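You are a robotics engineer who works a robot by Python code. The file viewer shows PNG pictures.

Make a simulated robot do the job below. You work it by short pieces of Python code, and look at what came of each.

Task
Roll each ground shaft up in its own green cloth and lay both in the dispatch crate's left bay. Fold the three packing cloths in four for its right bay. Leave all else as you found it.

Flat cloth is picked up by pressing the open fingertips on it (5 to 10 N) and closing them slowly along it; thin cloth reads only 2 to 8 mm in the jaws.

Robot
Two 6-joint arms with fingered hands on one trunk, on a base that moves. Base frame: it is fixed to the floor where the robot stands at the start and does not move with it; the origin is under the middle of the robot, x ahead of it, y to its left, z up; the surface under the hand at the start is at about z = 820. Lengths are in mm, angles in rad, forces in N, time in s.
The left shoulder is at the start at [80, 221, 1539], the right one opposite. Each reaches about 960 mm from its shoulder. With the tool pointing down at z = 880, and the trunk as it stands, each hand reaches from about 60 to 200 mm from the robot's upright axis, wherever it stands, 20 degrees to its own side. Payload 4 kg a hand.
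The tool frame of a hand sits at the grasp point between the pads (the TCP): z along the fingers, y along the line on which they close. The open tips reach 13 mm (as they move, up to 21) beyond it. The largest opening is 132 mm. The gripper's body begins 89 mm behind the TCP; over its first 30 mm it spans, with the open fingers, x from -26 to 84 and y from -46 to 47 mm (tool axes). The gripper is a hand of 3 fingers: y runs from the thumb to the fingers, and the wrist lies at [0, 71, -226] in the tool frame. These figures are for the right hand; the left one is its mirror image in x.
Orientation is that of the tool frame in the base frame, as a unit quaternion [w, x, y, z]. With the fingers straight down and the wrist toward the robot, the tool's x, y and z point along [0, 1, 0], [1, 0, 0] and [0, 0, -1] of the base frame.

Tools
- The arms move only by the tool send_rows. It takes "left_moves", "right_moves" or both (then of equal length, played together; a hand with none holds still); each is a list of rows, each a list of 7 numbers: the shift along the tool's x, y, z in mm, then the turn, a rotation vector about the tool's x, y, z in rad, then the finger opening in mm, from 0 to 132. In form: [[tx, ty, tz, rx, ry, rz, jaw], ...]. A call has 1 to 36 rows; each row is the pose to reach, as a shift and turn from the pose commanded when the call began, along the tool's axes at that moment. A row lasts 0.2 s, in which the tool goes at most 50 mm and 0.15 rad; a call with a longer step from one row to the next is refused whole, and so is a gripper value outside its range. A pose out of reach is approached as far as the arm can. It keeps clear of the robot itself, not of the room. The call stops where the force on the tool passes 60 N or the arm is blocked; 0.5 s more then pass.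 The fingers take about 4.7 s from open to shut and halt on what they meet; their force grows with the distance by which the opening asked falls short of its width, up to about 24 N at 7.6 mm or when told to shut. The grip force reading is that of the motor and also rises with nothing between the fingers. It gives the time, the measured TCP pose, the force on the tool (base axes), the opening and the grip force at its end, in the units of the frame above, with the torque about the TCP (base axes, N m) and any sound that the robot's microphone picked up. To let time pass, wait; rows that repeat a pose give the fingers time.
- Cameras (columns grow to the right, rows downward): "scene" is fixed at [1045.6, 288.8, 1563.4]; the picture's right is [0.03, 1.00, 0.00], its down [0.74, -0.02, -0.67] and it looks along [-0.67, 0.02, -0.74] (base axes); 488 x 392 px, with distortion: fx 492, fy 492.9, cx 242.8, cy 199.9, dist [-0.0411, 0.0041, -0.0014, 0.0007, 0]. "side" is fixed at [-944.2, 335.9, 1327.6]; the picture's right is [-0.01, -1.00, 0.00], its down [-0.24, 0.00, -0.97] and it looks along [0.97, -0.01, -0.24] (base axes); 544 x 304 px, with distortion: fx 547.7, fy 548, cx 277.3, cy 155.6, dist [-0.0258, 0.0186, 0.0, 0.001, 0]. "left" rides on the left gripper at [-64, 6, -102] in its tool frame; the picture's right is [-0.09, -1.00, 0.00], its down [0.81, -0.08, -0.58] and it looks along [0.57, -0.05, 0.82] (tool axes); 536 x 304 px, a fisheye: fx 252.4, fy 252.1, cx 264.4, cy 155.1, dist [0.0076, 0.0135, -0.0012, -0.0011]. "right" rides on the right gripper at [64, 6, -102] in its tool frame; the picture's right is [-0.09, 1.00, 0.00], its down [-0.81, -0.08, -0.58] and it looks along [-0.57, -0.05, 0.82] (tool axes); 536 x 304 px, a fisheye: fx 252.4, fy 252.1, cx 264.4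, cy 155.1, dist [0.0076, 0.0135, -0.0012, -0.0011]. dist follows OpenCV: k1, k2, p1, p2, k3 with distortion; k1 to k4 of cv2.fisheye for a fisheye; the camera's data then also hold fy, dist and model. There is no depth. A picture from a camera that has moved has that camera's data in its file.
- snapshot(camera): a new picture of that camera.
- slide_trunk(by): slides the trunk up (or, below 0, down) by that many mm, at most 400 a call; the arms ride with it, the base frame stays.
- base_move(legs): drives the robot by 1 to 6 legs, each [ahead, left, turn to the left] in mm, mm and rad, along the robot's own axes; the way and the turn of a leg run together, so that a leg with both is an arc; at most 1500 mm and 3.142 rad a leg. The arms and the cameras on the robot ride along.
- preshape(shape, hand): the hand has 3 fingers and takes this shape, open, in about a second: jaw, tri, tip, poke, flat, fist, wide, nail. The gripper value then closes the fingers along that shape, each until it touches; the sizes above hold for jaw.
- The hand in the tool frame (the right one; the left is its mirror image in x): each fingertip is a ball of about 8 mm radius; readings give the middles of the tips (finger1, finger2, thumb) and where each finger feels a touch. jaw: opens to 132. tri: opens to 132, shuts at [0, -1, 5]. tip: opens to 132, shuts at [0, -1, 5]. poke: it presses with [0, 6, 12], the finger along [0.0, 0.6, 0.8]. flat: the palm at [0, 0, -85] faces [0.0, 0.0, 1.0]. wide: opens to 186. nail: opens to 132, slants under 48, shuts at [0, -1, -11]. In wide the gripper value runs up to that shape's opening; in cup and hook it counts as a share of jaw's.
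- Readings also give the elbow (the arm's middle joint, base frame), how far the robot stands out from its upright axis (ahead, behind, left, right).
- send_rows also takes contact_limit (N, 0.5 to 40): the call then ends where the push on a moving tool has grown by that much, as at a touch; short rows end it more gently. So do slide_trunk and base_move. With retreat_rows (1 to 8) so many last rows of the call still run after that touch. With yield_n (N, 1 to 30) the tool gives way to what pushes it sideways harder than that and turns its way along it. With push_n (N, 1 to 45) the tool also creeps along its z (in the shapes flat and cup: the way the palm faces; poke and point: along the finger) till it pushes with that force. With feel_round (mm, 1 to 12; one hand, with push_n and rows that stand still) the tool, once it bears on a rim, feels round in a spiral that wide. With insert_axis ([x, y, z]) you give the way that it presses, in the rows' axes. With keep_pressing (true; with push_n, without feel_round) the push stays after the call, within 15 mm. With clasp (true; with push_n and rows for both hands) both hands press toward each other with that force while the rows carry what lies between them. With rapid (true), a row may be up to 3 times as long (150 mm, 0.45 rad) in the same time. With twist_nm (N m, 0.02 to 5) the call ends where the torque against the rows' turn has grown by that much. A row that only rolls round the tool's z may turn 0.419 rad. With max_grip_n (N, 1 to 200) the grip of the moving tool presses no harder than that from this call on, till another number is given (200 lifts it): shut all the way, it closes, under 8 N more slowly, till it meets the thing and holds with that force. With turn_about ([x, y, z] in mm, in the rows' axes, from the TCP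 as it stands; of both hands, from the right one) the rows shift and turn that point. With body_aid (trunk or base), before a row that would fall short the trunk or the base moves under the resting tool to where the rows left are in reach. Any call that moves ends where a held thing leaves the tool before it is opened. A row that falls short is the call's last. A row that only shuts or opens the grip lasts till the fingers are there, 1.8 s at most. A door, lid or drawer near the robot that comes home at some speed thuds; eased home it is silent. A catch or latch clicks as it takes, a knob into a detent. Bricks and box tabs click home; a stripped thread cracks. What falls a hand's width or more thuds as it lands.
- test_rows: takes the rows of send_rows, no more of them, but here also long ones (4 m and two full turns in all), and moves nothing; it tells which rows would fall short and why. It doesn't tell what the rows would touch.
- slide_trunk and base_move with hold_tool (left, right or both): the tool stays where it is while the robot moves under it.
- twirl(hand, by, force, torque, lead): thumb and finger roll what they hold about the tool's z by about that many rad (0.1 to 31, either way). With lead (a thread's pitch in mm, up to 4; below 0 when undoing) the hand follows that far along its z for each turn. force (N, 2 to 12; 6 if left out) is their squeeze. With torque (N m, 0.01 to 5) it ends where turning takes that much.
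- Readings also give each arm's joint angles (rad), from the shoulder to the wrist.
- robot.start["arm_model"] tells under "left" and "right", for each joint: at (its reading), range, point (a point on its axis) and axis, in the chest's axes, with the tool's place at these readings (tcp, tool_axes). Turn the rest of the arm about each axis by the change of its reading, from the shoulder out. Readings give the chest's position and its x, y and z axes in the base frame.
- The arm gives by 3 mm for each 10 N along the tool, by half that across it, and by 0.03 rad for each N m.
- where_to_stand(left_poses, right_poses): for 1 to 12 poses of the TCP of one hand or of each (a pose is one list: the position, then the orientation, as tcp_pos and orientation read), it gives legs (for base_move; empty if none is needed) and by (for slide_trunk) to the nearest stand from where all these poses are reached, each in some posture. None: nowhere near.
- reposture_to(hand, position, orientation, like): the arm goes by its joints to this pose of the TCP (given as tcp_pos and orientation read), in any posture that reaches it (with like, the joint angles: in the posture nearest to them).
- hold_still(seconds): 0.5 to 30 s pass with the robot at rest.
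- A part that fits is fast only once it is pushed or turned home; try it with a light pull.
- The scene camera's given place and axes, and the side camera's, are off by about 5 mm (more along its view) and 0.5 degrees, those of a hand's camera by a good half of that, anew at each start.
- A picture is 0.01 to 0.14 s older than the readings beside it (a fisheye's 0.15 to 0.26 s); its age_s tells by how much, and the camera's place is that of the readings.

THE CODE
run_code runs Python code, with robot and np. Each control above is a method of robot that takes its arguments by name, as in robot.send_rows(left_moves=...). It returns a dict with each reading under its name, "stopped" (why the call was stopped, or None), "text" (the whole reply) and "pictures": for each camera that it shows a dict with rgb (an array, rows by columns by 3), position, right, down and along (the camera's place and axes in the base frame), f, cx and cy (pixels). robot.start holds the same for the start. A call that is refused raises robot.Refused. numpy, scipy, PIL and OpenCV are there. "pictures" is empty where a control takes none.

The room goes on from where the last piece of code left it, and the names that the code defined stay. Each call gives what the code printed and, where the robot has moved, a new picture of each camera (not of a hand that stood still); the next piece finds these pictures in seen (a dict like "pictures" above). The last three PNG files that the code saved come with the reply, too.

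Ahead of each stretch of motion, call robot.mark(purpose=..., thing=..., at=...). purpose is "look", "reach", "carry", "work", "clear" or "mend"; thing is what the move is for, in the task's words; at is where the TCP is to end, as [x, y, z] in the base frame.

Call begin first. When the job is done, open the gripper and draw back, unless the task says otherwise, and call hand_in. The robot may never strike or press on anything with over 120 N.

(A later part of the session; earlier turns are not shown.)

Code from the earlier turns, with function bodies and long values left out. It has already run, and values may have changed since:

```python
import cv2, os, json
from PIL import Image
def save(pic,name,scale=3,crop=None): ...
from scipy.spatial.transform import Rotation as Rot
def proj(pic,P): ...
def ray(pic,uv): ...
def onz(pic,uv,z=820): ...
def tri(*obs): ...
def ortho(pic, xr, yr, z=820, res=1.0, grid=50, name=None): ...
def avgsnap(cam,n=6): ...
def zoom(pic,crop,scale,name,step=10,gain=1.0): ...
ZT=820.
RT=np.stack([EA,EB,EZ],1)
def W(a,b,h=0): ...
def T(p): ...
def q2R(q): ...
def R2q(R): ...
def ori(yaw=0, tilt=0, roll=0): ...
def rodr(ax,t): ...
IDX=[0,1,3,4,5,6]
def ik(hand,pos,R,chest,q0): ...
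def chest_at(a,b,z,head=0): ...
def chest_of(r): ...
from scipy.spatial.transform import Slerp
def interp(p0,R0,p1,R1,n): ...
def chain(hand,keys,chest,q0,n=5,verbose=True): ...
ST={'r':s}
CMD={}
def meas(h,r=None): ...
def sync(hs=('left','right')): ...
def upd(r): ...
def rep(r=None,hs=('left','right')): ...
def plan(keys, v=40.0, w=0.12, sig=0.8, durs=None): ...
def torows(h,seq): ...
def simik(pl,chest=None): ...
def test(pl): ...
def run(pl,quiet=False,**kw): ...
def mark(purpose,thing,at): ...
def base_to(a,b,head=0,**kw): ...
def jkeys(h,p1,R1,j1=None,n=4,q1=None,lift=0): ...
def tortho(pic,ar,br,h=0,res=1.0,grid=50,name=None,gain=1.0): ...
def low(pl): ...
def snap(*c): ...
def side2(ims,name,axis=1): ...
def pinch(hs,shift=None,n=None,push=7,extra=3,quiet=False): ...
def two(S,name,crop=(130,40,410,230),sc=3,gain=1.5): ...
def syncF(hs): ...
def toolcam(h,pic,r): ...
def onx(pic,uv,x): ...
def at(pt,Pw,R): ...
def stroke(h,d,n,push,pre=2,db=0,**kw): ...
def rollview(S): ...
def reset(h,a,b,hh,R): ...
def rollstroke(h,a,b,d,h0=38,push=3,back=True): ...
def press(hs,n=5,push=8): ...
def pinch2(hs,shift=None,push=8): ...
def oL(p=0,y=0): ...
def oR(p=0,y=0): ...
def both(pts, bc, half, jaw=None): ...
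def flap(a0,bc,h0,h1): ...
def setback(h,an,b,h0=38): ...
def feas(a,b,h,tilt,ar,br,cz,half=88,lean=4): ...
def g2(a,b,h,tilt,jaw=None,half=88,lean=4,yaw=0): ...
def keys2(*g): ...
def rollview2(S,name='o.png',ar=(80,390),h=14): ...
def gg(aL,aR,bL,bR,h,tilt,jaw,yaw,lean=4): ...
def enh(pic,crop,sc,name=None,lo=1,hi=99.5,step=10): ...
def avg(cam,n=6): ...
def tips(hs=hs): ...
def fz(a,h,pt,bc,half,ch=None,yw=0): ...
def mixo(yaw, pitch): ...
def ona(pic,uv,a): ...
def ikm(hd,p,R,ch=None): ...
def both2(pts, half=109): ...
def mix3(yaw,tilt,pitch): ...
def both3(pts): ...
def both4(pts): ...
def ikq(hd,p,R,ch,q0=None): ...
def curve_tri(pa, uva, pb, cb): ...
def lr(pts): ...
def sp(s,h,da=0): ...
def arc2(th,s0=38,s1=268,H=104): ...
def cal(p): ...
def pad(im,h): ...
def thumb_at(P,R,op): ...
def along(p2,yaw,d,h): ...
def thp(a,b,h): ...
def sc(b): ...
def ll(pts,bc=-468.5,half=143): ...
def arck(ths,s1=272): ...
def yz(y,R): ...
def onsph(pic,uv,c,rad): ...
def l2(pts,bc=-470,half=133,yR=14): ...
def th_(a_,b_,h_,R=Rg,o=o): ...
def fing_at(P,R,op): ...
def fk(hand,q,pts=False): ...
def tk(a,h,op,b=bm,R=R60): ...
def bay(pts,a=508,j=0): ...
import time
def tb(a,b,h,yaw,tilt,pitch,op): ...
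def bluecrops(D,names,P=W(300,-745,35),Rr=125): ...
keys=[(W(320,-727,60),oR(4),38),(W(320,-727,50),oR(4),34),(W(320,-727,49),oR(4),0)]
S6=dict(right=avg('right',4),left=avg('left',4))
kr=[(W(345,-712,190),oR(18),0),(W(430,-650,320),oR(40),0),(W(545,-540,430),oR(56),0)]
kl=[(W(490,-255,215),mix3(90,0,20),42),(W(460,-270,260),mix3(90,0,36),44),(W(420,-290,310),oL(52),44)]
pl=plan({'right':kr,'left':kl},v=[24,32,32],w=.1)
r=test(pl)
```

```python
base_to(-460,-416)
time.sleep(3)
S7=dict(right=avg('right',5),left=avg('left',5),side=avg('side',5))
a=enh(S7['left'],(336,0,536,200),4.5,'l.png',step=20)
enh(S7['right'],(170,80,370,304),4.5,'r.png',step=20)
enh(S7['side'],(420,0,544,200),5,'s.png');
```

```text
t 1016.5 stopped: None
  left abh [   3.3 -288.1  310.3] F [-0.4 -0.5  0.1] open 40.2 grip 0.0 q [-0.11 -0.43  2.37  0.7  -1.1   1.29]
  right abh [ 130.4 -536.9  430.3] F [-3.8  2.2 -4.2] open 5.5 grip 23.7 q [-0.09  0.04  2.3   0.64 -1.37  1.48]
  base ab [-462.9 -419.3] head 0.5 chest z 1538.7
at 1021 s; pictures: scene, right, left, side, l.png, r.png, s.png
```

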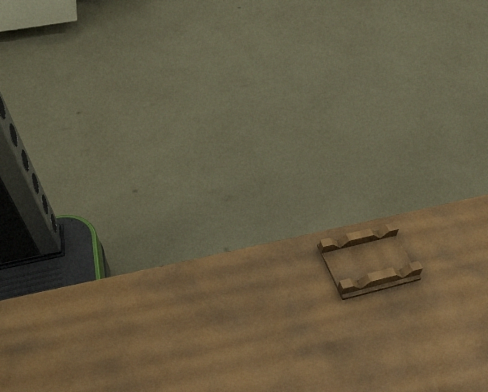

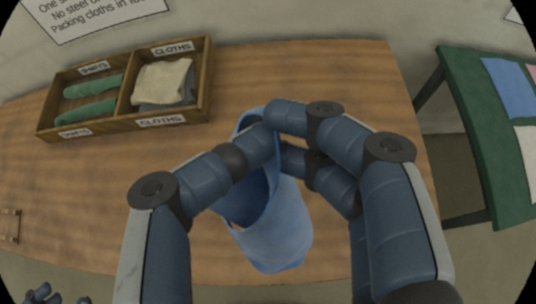

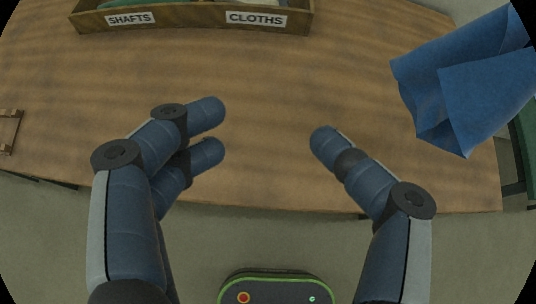

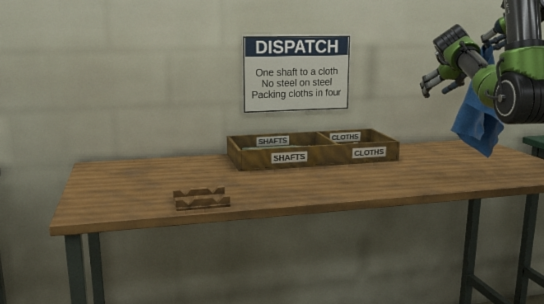

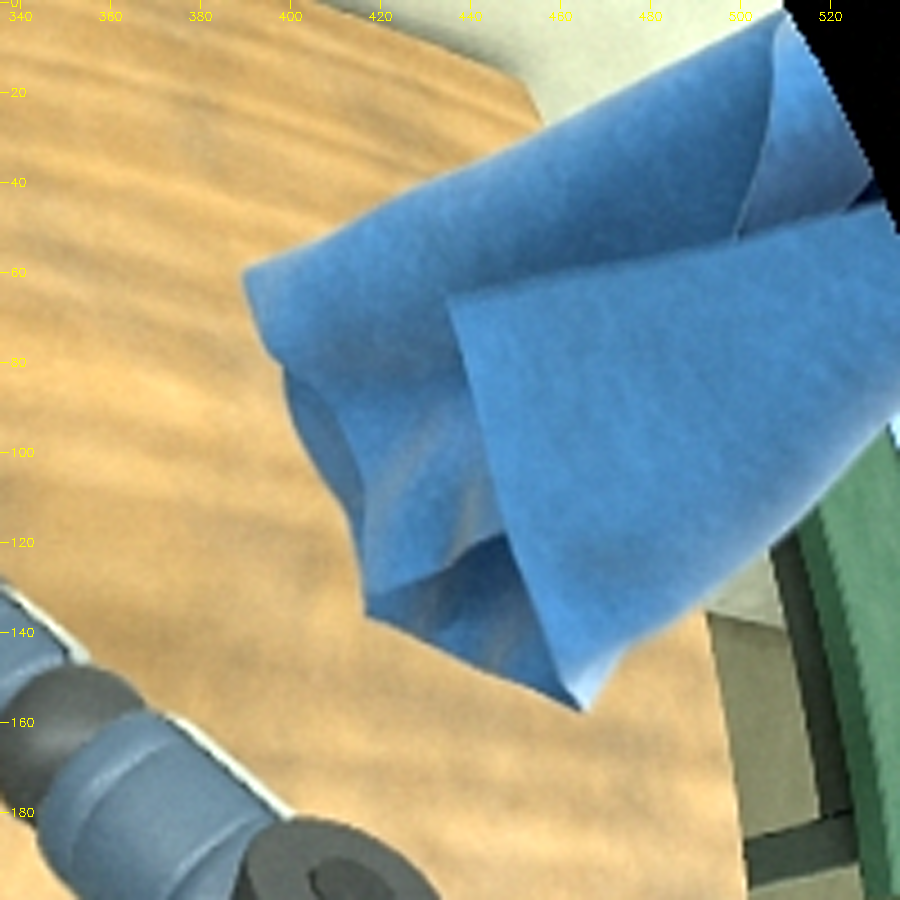

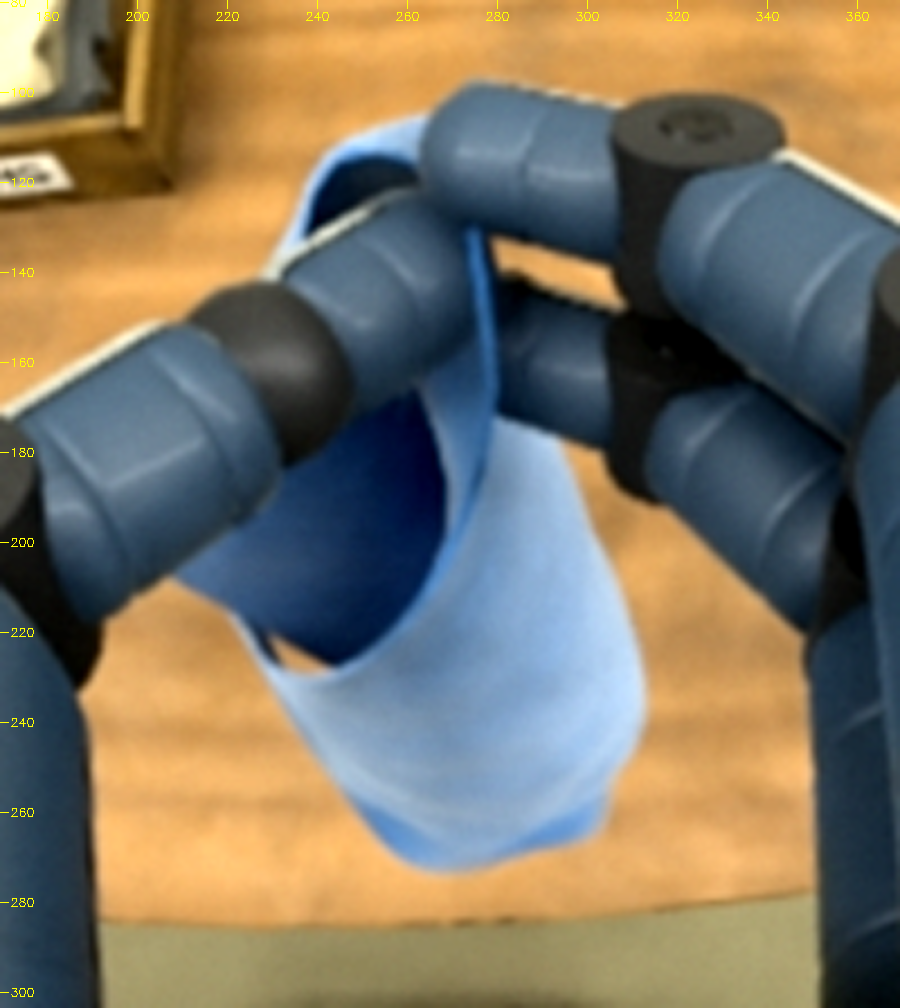

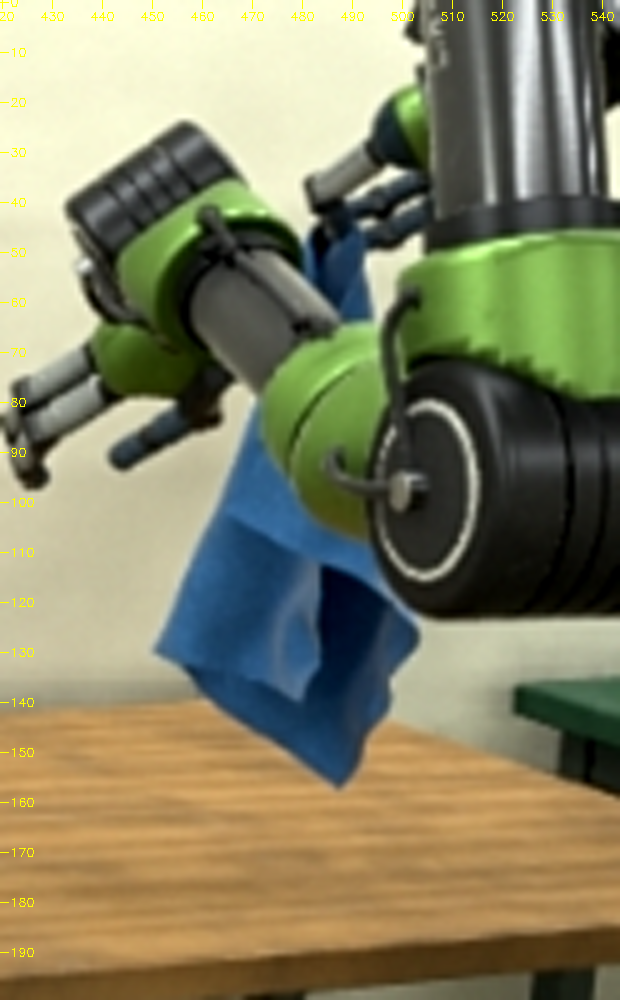

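```python
L=S7['left'];sd=cal(S7['side']);Rr=S7['right']
for nm,ul,us in [('A',(435.5,65),(464,103)),('farleft',(389.5,60),(450.5,130)),('low',(417,136),(487.5,157.5)),('fold',(465,157.5),(503,127)),('c',(417,131),(480,139))]:
    p,e=tri((L,ul),(sd,us));print(nm,T(p).round(0),e,proj(Rr,p).round(0))
print(proj(sd,meas('right')[0]),proj(sd,meas('left')[0]))
enh(S7['side'],(440,70,520,165),10,'s.png',step=5);
```

```text
A [ 140. -474.  246.] [1.5, 1.5] [224. 202.]
farleft [ 229. -488.  140.] [0.3, 0.3] [247. 161.]
low [ 136. -578.   61.] [1.7, 1.7] [301. 218.]
fold [  59. -567.  179.] [1.6, 1.6] [302. 263.]
c [ 110. -523.  131.] [0.2, 0.2] [271. 231.]
[488.45975588  44.52367773] [436.15143794  89.91641962]
at 1021 s; pictures: s.png
```

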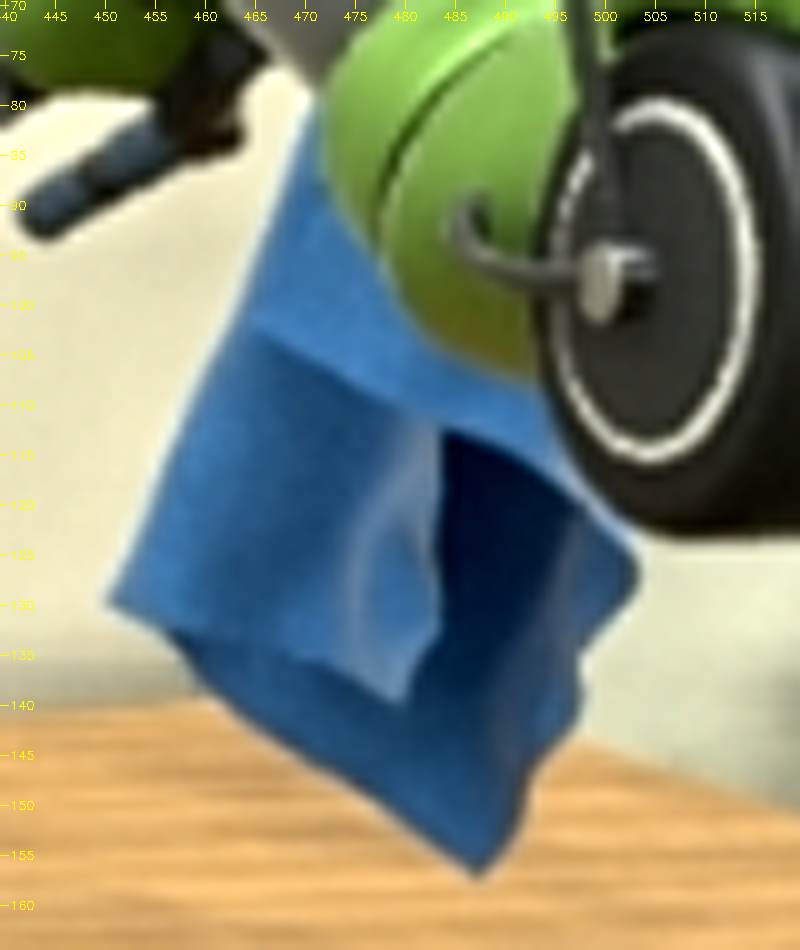

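```python
for az,pos,pt in [(100,(140,-440,430),56),(110,(140,-440,430),56),(100,(110,-440,430),56),(100,(140,-440,430),48)]:
    kr=[(W(135,-500,430),yz(az/2,oR(56)),0),(W(*pos),yz(az,oR(pt)),0)]
    pl=plan({'right':kr},v=25,w=.1);print(az,pos,pt);simik(pl)
for az in (-10,-25,-40):
    pl=plan({'left':[(W(30,-380,290),yz(az,oL(54)),44),(W(85,-440,246),yz(az,oL(54)),44)]});print(az);simik(pl)
```

```text
100 (140, -440, 430) 56
 ik right rows 20 worst 118.0 at 19 margin 0.0 dq 0.1 [-0.03  0.44  1.56  1.39 -2.01  0.53]
110 (140, -440, 430) 56
 ik right rows 22 worst 147.7 at 21 margin 0.0 dq 0.1 [-0.05  0.45  1.52  1.37 -2.01  0.43]
100 (110, -440, 430) 56
 ik right rows 20 worst 118.9 at 19 margin 0.0 dq 0.1 [-0.04  0.37  1.68  1.43 -2.01  0.6 ]
100 (140, -440, 430) 48
 ik right rows 20 worst 127.8 at 19 margin 0.0 dq 0.1 [-0.06  0.45  1.6   1.3  -2.01  0.57]
-10
 ik left rows 8 worst 0.0 at 2 margin 0.22 dq 0.1 [-0.44 -0.12  1.9   0.66 -0.87  1.27]
-25
 ik left rows 9 worst 0.0 at 3 margin 0.22 dq 0.11 [-0.3  -0.07  1.86  0.93 -1.15  0.95]
-40
 ik left rows 11 worst 0.0 at 1 margin 0.21 dq 0.11 [-0.19  0.01  1.76  1.06 -1.45  0.74]
at 1021 s; pictures: none, as the robot has not moved
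```

```python
ch=chest_of(ST['r']);qR=np.array(ST['r']['right_joint angles']);qL=np.array(ST['r']['left_joint angles'])
def track(h,q,p0,R0,p1,R1,n=8):
    sl=Slerp([0,1],Rot.from_matrix([R0,R1]))
    for t in np.linspace(0,1,n+1)[1:]: q,e,m=ik(h,p0+(p1-p0)*t,sl(t).as_matrix(),ch,q)
    return q,e,m
for (a,b,h) in [(130,-500,430),(130,-420,400),(180,-420,400),(180,-350,400),(220,-420,400),(220,-480,400),(100,-350,400)]:
    for az in (55,65,75):
        q,e,m=track('right',qR,*CMD['right'],W(a,b,h),yz(az,oR(60)))
        c,s=np.cos(np.radians(az)),np.sin(np.radians(az));A=(a+10*c-63*s,b+10*s+63*c,h-184)
        q2,e2,m2=track('left',qL,*CMD['left'],W(*A),yz(az-129+10,oL(54)))
        print((a,b,h),az,'R',round(e),round(m,2),q[IDX].round(2),'L',az-119,round(e2),round(m2,2),q2[IDX].round(2))
```

```text
(130, -500, 430) 55 R 2 0.0 [ 0.14  0.34  1.84  1.38 -2.01  0.86] L -64 0 0.17 [-0.14  0.21  1.51  1.13 -1.84  0.49]
(130, -500, 430) 65 R 31 0.0 [ 0.13  0.34  1.78  1.42 -2.01  0.78] L -54 0 0.36 [-0.19  0.11  1.65  1.11 -1.65  0.61]
(130, -500, 430) 75 R 60 0.0 [ 0.12  0.35  1.73  1.45 -2.01  0.7 ] L -44 0 0.56 [-0.26  0.03  1.75  1.06 -1.45  0.74]
(130, -420, 400) 55 R 0 0.15 [-0.03  0.3   1.8   1.28 -1.86  0.82] L -64 0 0.05 [ 0.03  0.2   1.44  1.1  -1.95  0.33]
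(130, -420, 400) 65 R 0 0.0 [-0.02  0.38  1.67  1.34 -2.01  0.73] L -54 0 0.22 [ 0.    0.09  1.58  1.12 -1.78  0.45]
(130, -420, 400) 75 R 30 0.0 [-0.03  0.39  1.61  1.36 -2.01  0.64] L -44 0 0.42 [-0.05 -0.01  1.7   1.1  -1.59  0.57]
(180, -420, 400) 55 R 0 0.16 [-0.03  0.42  1.61  1.26 -1.84  0.75] L -64 0 0.08 [ 0.03  0.35  1.23  1.08 -1.92  0.27]
(180, -420, 400) 65 R 0 0.01 [-0.02  0.51  1.46  1.3  -1.99  0.64] L -54 0 0.24 [-0.    0.23  1.41  1.11 -1.77  0.42]
(180, -420, 400) 75 R 26 0.0 [-0.02  0.54  1.39  1.32 -2.01  0.55] L -44 0 0.43 [-0.05  0.13  1.54  1.1  -1.58  0.54]
(180, -350, 400) 55 R 0 0.28 [-0.17  0.44  1.58  1.21 -1.73  0.78] L -64 6 0.0 [ 0.16  0.36  1.22  1.05 -2.01  0.19]
(180, -350, 400) 65 R 0 0.13 [-0.14  0.53  1.43  1.26 -1.88  0.67] L -54 0 0.11 [ 0.15  0.25  1.38  1.1  -1.9   0.34]
(180, -350, 400) 75 R 3 0.0 [-0.13  0.62  1.27  1.28 -2.01  0.54] L -44 0 0.28 [ 0.11  0.13  1.53  1.11 -1.73  0.47]
(220, -420, 400) 55 R 0 0.18 [-0.03  0.53  1.44  1.25 -1.83  0.69] L -64 0 0.12 [ 0.02  0.48  1.03  1.06 -1.89  0.21]
(220, -420, 400) 65 R 0 0.04 [-0.01  0.63  1.27  1.27 -1.97  0.56] L -54 0 0.26 [-0.    0.35  1.24  1.1  -1.74  0.37]
(220, -420, 400) 75 R 22 0.0 [-0.02  0.67  1.16  1.27 -2.01  0.44] L -44 0 0.44 [-0.05  0.24  1.4   1.1  -1.57  0.51]
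(220, -480, 400) 55 R 0 0.09 [ 0.08  0.53  1.44  1.28 -1.92  0.66] L -64 0 0.22 [-0.09  0.49  1.02  1.08 -1.79  0.26]
(220, -480, 400) 65 R 12 0.0 [ 0.08  0.6   1.31  1.29 -2.01  0.54] L -54 0 0.37 [-0.12  0.36  1.23  1.1  -1.64  0.42]
(220, -480, 400) 75 R 42 0.0 [ 0.07  0.62  1.23  1.29 -2.01  0.43] L -44 0 0.55 [-0.17  0.25  1.37  1.09 -1.45  0.56]
(100, -350, 400) 55 R 0 0.27 [-0.2   0.25  1.87  1.21 -1.74  0.89] L -64 20 0.0 [ 0.18  0.09  1.57  1.08 -2.01  0.26]
(100, -350, 400) 65 R 0 0.12 [-0.17  0.33  1.75  1.29 -1.89  0.8 ] L -54 0 0.06 [ 0.18  0.03  1.66  1.11 -1.95  0.38]
(100, -350, 400) 75 R 6 0.0 [-0.16  0.4   1.63  1.34 -2.01  0.7 ] L -44 0 0.24 [ 0.14 -0.08  1.77  1.12 -1.76  0.48]
at 1021 s; pictures: none, as the robot has not moved
```

```python
RL=yz(-55,oL(54));Ap=W(98,-363,226)
mark('reach','blue packing cloth (first corner)',Ap)
kr=[(W(140,-470,420),yz(32,oR(58)),0),(W(150,-400,410),yz(63,oR(60)),0)]
kl=[(W(15,-270,312),yz(-28,oL(53)),44),(Ap-RL[:,2]*125,RL,44)]
pl=plan({'right':kr,'left':kl},v=18,w=.075)
simik(pl);r=test(pl)
if 'short' not in r['text']:
    run(pl)
    time.sleep(3.4)
    S8=dict(right=avg('right',4),left=avg('left',4),side=avg('side',4))
    Image.fromarray(cv2.resize(np.clip(S8['left']['rgb']*1.4,0,255).astype(np.uint8),None,fx=2,fy=2,interpolation=cv2.INTER_CUBIC)).save('l.png')
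    enh(S8['right'],(130,80,400,304),4,'r.png',step=20)
    enh(S8['side'],(400,20,530,200),5,'s.png');
```

```text
ik right rows 17 worst 0.0 at 9 margin 0.06 dq 0.07 [-0.06  0.43  1.63  1.31 -1.95  0.75]
 ik left rows 17 worst 24.3 at 16 margin 0.0 dq 0.09 [ 0.25  0.    1.91  1.21 -2.01  0.57]
left hand would fall short: row 14, 15, 16, 17 (row 14: joint 5 at its end (1 is at the shoulder); short by 2.0 mm and 0.052 rad; the last pose is in reach with the trunk moved by -550.0 mm; with body_aid the robot looks for a place from which the rows are in reach)
left fingertips at the last pose, as now bent (base frame): [[676.0, -120.0, 1125.0], [666.0, -111.0, 1106.0], [631.0, -160.0, 1116.0]]
right fingertips at the last pose, as now bent (base frame): [[790.0, -218.0, 1238.0], [788.0, -229.0, 1217.0], [780.0, -224.0, 1229.0]]
at 1021 s; pictures: scene, side
```

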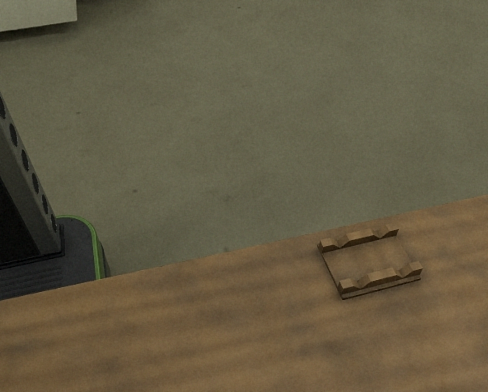

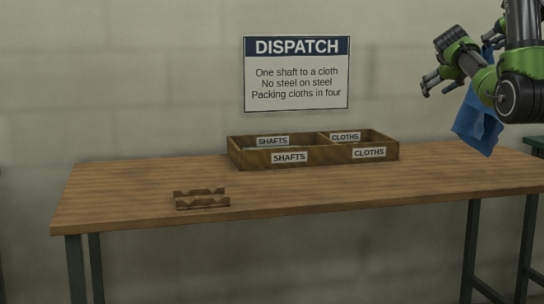

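```python
RL=yz(-44,oL(58));Ap=W(108,-373,226)
mark('reach','blue packing cloth (first corner)',Ap)
kr=[(W(145,-475,420),yz(32,oR(58)),0),(W(160,-410,410),yz(63,oR(60)),0)]
kl=[(W(20,-282,305),yz(-22,oL(55)),44),(Ap-yz(-55,oL(58))[:,2]*115,RL,44)]
pl=plan({'right':kr,'left':kl},v=18,w=.075)
simik(pl);r=test(pl)
if 'short' not in r['text']:
    run(pl)
    time.sleep(3.4)
    S8=dict(right=avg('right',4),left=avg('left',4),side=avg('side',4))
    Image.fromarray(cv2.resize(np.clip(S8['left']['rgb']*1.4,0,255).astype(np.uint8),None,fx=2,fy=2,interpolation=cv2.INTER_CUBIC)).save('l.png')
    enh(S8['right'],(130,80,400,304),4,'r.png',step=20)
    enh(S8['side'],(400,20,530,200),5,'s.png');
```

```text
ik right rows 17 worst 0.0 at 9 margin 0.05 dq 0.07 [-0.04  0.45  1.59  1.31 -1.96  0.73]
 ik left rows 17 worst 0.0 at 12 margin 0.12 dq 0.08 [ 0.24 -0.03  1.9   1.22 -1.89  0.57]
every row is in reach
left fingertips at the last pose, as now bent (base frame): [[687.0, -125.0, 1114.0], [676.0, -118.0, 1093.0], [651.0, -173.0, 1104.0]]
right fingertips at the last pose, as now bent (base frame): [[802.0, -225.0, 1238.0], [800.0, -237.0, 1217.0], [792.0, -231.0, 1229.0]]
t 1024.6 stopped: None
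  right abh [ 161.  -410.2  409.8] F [-2.7  2.9 -3.6] open 4.2 grip 23.8 q [-0.04  0.44  1.63  1.32 -1.96  0.75]
  left abh [  53.1 -293.2  286.7] F [-1.4  1.1 -0.2] open 40.5 grip 0.1 q [ 0.24 -0.05  1.92  1.22 -1.89  0.58]
  | left joints allow a turn about the tool's z of: [3.491, -2.269] | right joints allow a turn about the tool's z of: [2.269, 0.0]
at 1027 s; pictures: scene, right, left, side, l.png, r.png, s.png
```

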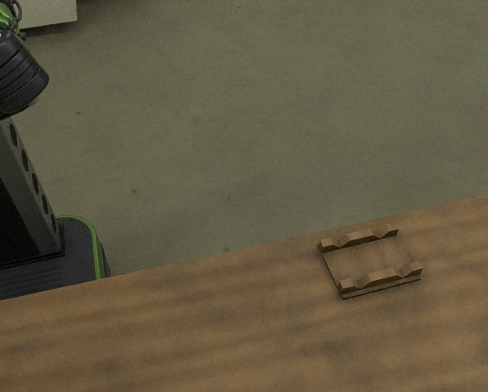

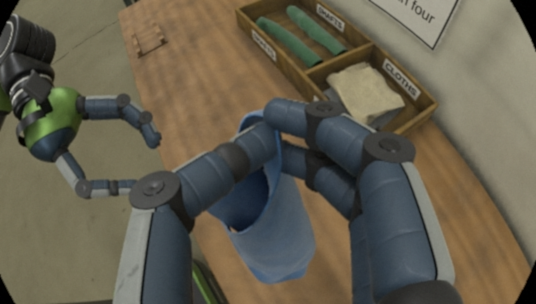

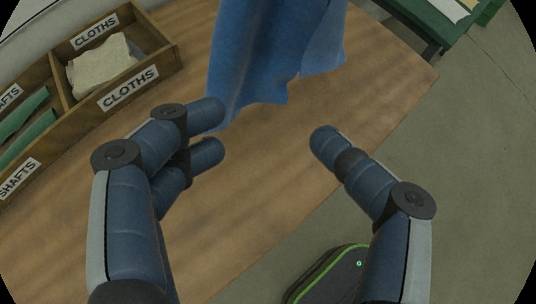

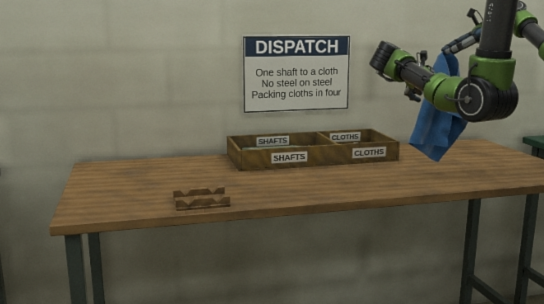

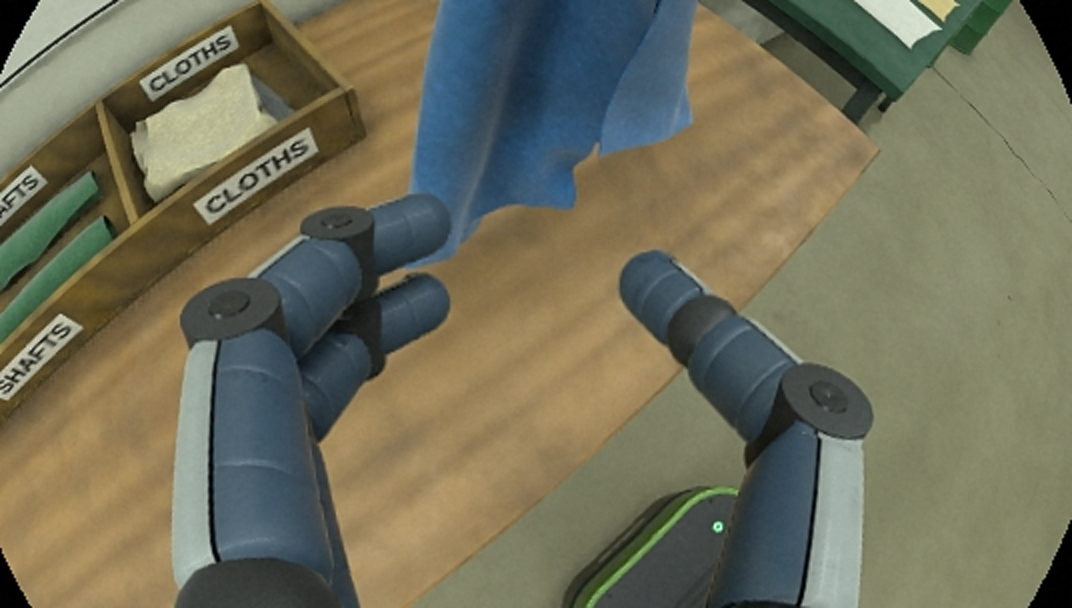

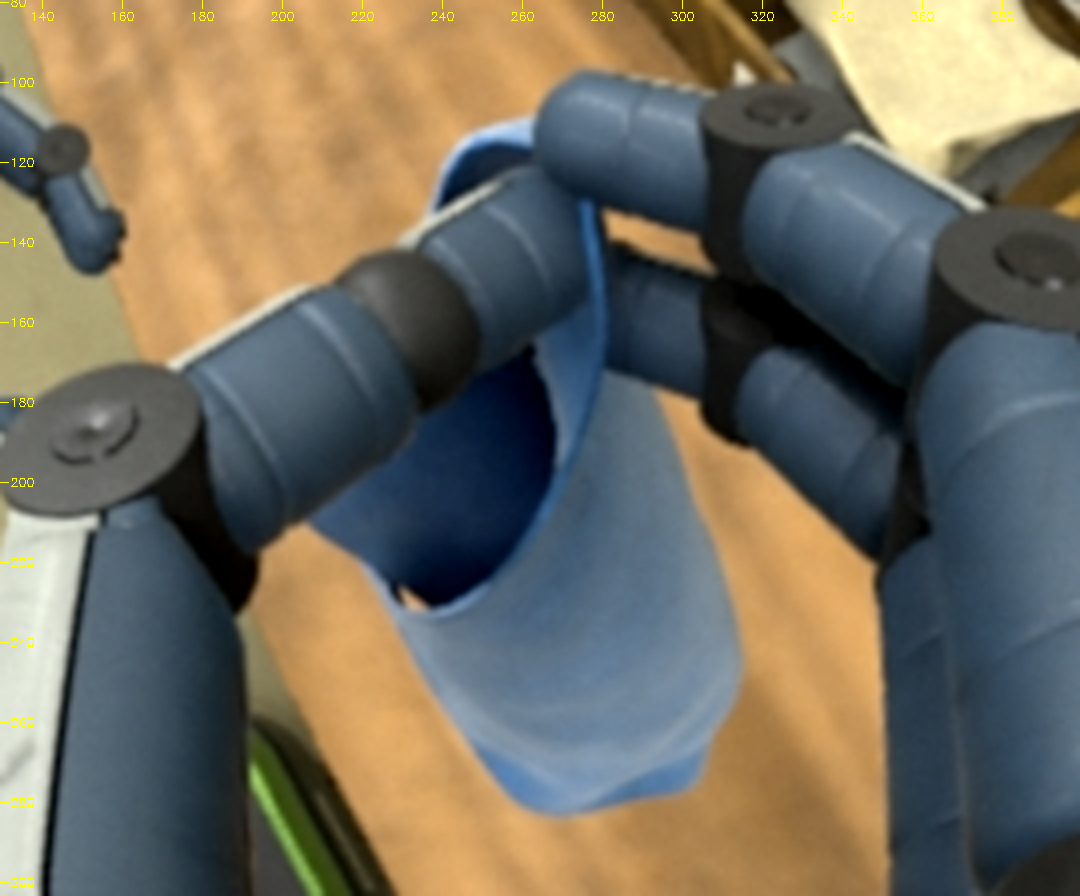

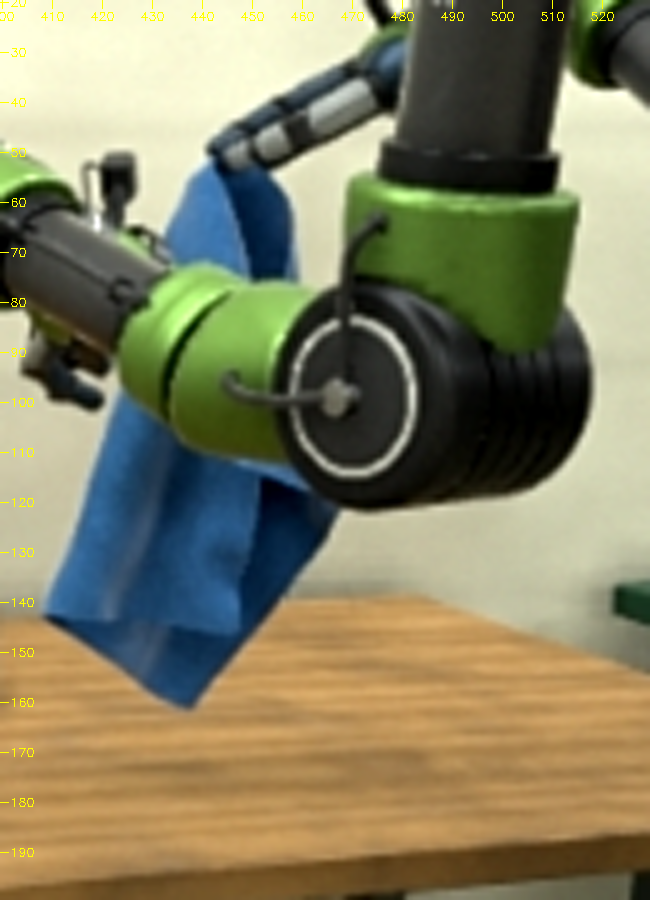

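```python
L=S8['left'];sd=cal(S8['side']);Rr=S8['right']
a=enh(L,(260,0,370,110),8,step=10);b=enh(Rr,(190,170,300,280),8,step=10);side2([a,b],'z.png')
for P in [(108,-373,226),(115,-385,226)]:
    print(proj(L,W(*P)).round(0),proj(Rr,W(*P)).round(0),proj(sd,W(*P)).round(0))
for h in (200,215,230,245): 
    p=onz(L,(300,77),ZT+h);print(T(p).round(0),proj(Rr,p).round(1),proj(sd,p).round(1))
enh(S8['side'],(425,95,480,150),14,'s.png',step=5);
```

```text
[287.  77.] [224. 212.] [441. 112.]
[291.  66.] [233. 218.] [443. 111.]
[ 113. -403.  200.] [242.7 234.1] [448.1 119.5]
[ 106. -391.  215.] [231.  227.3] [446.4 115.3]
[  99. -380.  230.] [218.6 220. ] [444.7 111.1]
[  92. -368.  245.] [205.3 211.9] [442.9 106.8]
at 1027 s; pictures: z.png, s.png
```

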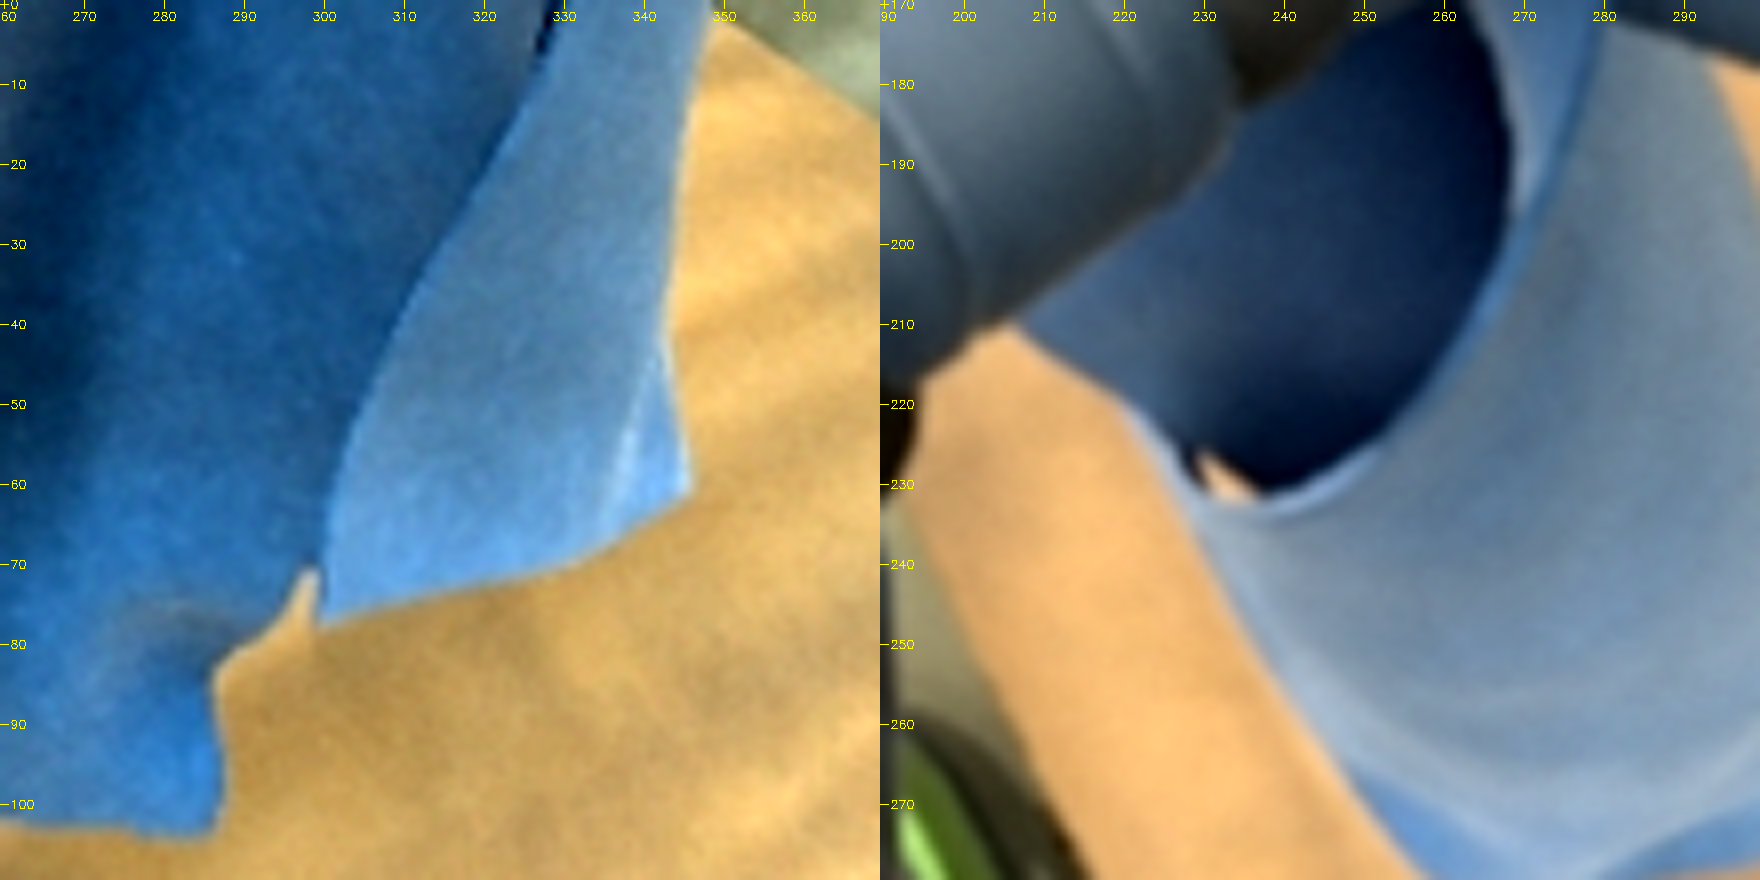

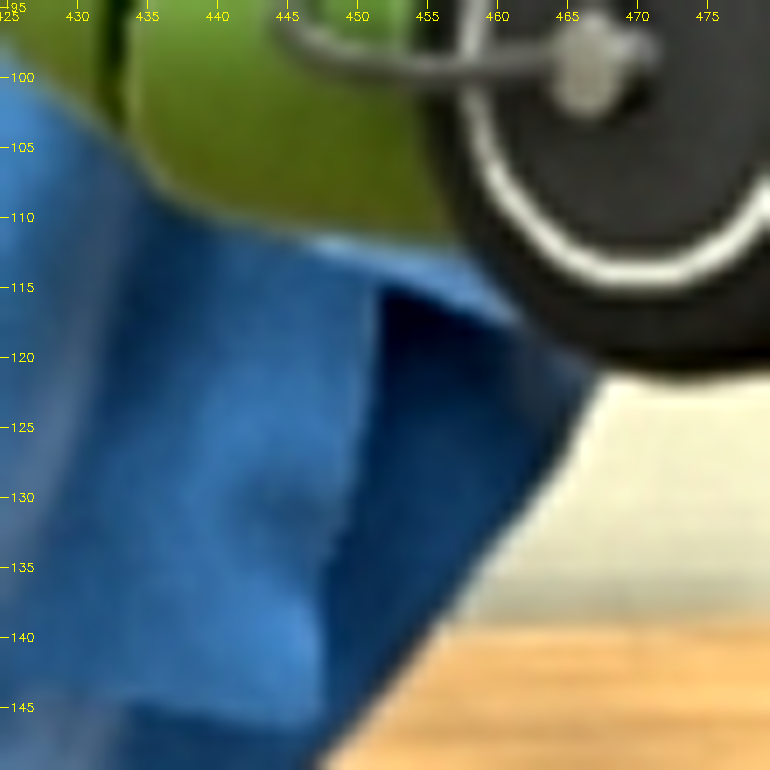

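```python
tip=T(tri((L,(299.7,77.5)),(Rr,(219.5,219.5)))[0]);print(tip,tri((L,(299.7,77.5)),(Rr,(219.5,219.5)))[1])
c1=[(220,220),(228,230),(233,233),(238,232),(250,226),(265,207),(270,196)]
c2=[(220,220),(228,235),(240,257),(258,280)]
E1=[curve_tri(L,uv,Rr,c1) for uv in [(300.5,65),(302,55),(308,40),(320,22)]]
E2=[curve_tri(L,uv,Rr,c2) for uv in [(310,75.3),(320,72.7),(330,70)]]
E2s=[curve_tri(L,uv,sd,[(444,111),(452,114.5),(462,118),(467,121)]) for uv in [(310,75.3),(320,72.7),(330,70)]]
for e in E1+E2+E2s: print(e)
# inner layer near the tip
for nm,ul,us in [('c',(287,104),(447.5,146.5))]:
    p,e=tri((L,ul),(sd,us));print(nm,T(p).round(0),e)
```

```text
[  99.62288631 -379.63803736  228.9       ] [0.5, 0.5]
(array([ 115.5, -401. ,  217.4]), [0.1, 0.1], array([241.2, 230.4]))
(array([ 118.7, -403.3,  227.5]), [0.1, 0.1], array([243.1, 229.5]))
(array([ 119.2, -406.9,  244.9]), [0.1, 0.1], array([242.4, 229.8]))
(array([ 108.3, -399.8,  276.4]), [0.0, 0.0], array([223.8, 224.7]))
(array([  99.2, -395.8,  221.2]), [0.1, 0.1], array([226.7, 232.6]))
(array([  98.5, -412.2,  214.8]), [0.1, 0.1], array([233.7, 245.4]))
(array([  97.6, -429.4,  208.8]), [0.1, 0.1], array([240.9, 258.2]))
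(array([  98.1, -393.6,  223.6]), [0.2, 0.2], array([448.6, 113. ]))
(array([  97.8, -411. ,  216.4]), [0.2, 0.2], array([453.6, 115.1]))
(array([  96.8, -427.7,  210.7]), [0.0, 0.0], array([458.3, 116.7]))
c [ 134. -422.  107.] [1.1, 1.1]
at 1027 s; pictures: none, as the robot has not moved
```

```python
e2=np.array([-2,-49,-20.]);e2/=np.linalg.norm(e2)
n0=np.array([1,0,0.]);n0-=e2*(n0@e2);n0/=np.linalg.norm(n0);up=np.cross(e2,n0);up*=np.sign(up[2])
for ang in (-20,-10,0,10,20,30):
    e1=up*np.cos(np.radians(ang))+n0*np.sin(np.radians(ang));print(ang,proj(L,W(*(tip+20*e1))).round(1),proj(Rr,W(*(tip+20*e1))).round(1),end=' | ')
print()
for az in(-55,-60,-65):
  for pt in (52,60):
    for rl in (0,12):
        R=yz(az,oL(pt))@Rot.from_euler('z',rl,degrees=True).as_matrix()
        q,e,m=track('left',np.array(ST['r']['left_joint angles']),*CMD['left'],W(99,-395,238),R)
        q1,e1_,m1=track('left',np.array(ST['r']['left_joint angles']),*CMD['left'],W(97,-355,250),R)
        print(az,pt,rl,'y',(RT.T@R[:,1]).round(2),'x',(RT.T@R[:,0]).round(2),round(e),round(m,2),round(m1,2))
```

```text
-20 [314.7  65.4] [212.8 225.3] | -10 [312.4  62.1] [215.4 224.1] | 0 [309.6  59.3] [218.1 222.8] | 10 [306.5  57.1] [220.9 221.3] | 20 [303.3  55.6] [223.6 219.8] | 30 [300.   54.8] [226.2 218.3] | 
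-55 52 0 y [0.82 0.57 0.  ] x [-0.35  0.5  -0.79] 0 0.19 0.1
-55 52 12 y [0.87 0.46 0.16] x [-0.18  0.61 -0.77] 0 0.14 0.04
-55 60 0 y [0.82 0.57 0.  ] x [-0.29  0.41 -0.87] 0 0.24 0.14
-55 60 12 y [0.86 0.48 0.18] x [-0.11  0.52 -0.85] 0 0.2 0.1
-60 52 0 y [0.87 0.5  0.  ] x [-0.31  0.53 -0.79] 0 0.12 0.03
-60 52 12 y [0.91 0.38 0.16] x [-0.12  0.63 -0.77] 0 0.07 0.0
-60 60 0 y [0.87 0.5  0.  ] x [-0.25  0.43 -0.87] 0 0.16 0.06
-60 60 12 y [0.9  0.4  0.18] x [-0.06  0.53 -0.85] 0 0.12 0.03
-65 52 0 y [0.91 0.42 0.  ] x [-0.26  0.56 -0.79] 0 0.04 0.0
-65 52 12 y [0.94 0.3  0.16] x [-0.07  0.63 -0.77] 0 0.0 0.0
-65 60 0 y [0.91 0.42 0.  ] x [-0.21  0.45 -0.87] 0 0.08 0.0
-65 60 12 y [0.93 0.32 0.18] x [-0.02  0.53 -0.85] 0 0.05 0.0
at 1027 s; pictures: none, as the robot has not moved
```

```python
e1=up*np.cos(np.radians(25))+n0*np.sin(np.radians(25));nn=np.cross(e1,e2);nn*=np.sign(nn[0]);print(e1.round(2),nn.round(2))
Pg=tip+13.5*(e1+e2);print(Pg.round(1))
Rid=RT@np.stack([-e1,nn,e2],1);print(np.linalg.det(Rid))
qL=np.array(ST['r']['left_joint angles']);res=[]
for az in(-58,-63,-68,-73):
  for pt in (58,66,74):
    for rl in (-10,-22):
        R=yz(az,oL(pt))@Rot.from_euler('z',rl,degrees=True).as_matrix()
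        q,e,m=track('left',qL,*CMD['left'],W(*Pg),R,4)
        q1,e_,m1=track('left',qL,*CMD['left'],W(*(Pg-42*e2)),R,4)
        res.append((round(np.degrees(Rot.from_matrix(Rid.T@R).magnitude())),az,pt,rl,round(m,2),round(m1,2),round(np.degrees(np.arccos((RT.T@R[:,1])@nn)))))
for r_ in sorted(res): print(r_)
```

```text
[ 0.42 -0.36  0.83] [ 0.91  0.13 -0.4 ]
[ 104.8 -397.   235. ]
0.9999999999999999
(18, -73, 66, -22, 0.05, 0.0, 17)
(19, -73, 74, -22, 0.03, 0.0, 14)
(20, -73, 58, -22, 0.06, 0.0, 20)
(20, -73, 66, -10, 0.01, 0.0, 19)
(21, -73, 58, -10, 0.0, 0.0, 21)
(21, -73, 74, -10, 0.01, 0.0, 18)
(23, -68, 66, -22, 0.13, 0.04, 22)
(23, -68, 66, -10, 0.09, 0.0, 23)
(24, -68, 58, -10, 0.07, 0.0, 24)
(24, -68, 74, -22, 0.11, 0.03, 19)
(25, -68, 58, -22, 0.14, 0.05, 25)
(25, -68, 74, -10, 0.08, 0.0, 21)
(27, -63, 66, -10, 0.17, 0.08, 26)
(28, -63, 58, -10, 0.15, 0.06, 28)
(28, -63, 66, -22, 0.22, 0.13, 26)
(29, -63, 58, -22, 0.22, 0.13, 29)
(29, -63, 74, -22, 0.2, 0.11, 24)
(29, -63, 74, -10, 0.17, 0.08, 25)
(32, -58, 58, -10, 0.24, 0.14, 32)
(32, -58, 66, -10, 0.25, 0.16, 31)
(33, -58, 66, -22, 0.31, 0.22, 31)
(33, -58, 74, -10, 0.26, 0.17, 29)
(34, -58, 58, -22, 0.31, 0.22, 34)
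(34, -58, 74, -22, 0.29, 0.2, 28)
at 1027 s; pictures: none, as the robot has not moved
```

```python
RG=yz(-66,oL(68))@Rot.from_euler('z',-18,degrees=True).as_matrix()
mark('reach','blue packing cloth (first corner)',W(*Pg))
pre=Pg-40*e2+np.array([-4,0,0])
pl=plan({'left':[(W(*pre),RG,36)]},v=16,w=.08)
simik(pl);r=test(pl)
if 'short' not in r['text']:
    run(pl)
    time.sleep(1)
    S9=dict(right=avg('right',4),left=avg('left',4))
    def dots(pic,pts,crop,sc,name=None):
        im=enh(pic,crop,sc,step=20)
        for P,c in pts:
            uv=proj(pic,W(*P));cv2.circle(im,(int((uv[0]-crop[0]+.5)*sc),int((uv[1]-crop[1]+.5)*sc)),4,c,-1)
        if name: Image.fromarray(im).save(name)
        return im
    pts=[(tip,(255,0,0)),(Pg,(255,255,0)),(tip+30*e1,(0,255,0)),(tip+30*e2,(255,0,255))]
    dots(S9['left'],pts,(150,0,410,220),4,'l.png');dots(S9['right'],pts,(130,120,330,304),5,'r.png');
```

```text
ik left rows 9 worst 0.0 at 5 margin 0.06 dq 0.1 [ 0.13  0.24  1.3   1.45 -1.95  0.4 ]
every row is in reach
left fingertips at the last pose, as now bent (base frame): [[756.0, -183.0, 1070.0], [745.0, -181.0, 1049.0], [709.0, -222.0, 1077.0]]
t 1029.1 stopped: None
  left abh [ 103.2 -359.8  249.5] F [-0.9  2.7 -0.5] open 34.8 grip 0.0 q [ 0.13  0.22  1.32  1.45 -1.94  0.41]
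  | left joints allow a turn about the tool's z of: [3.491, -2.443]
at 1029 s; pictures: scene, left, side, l.png, r.png
```

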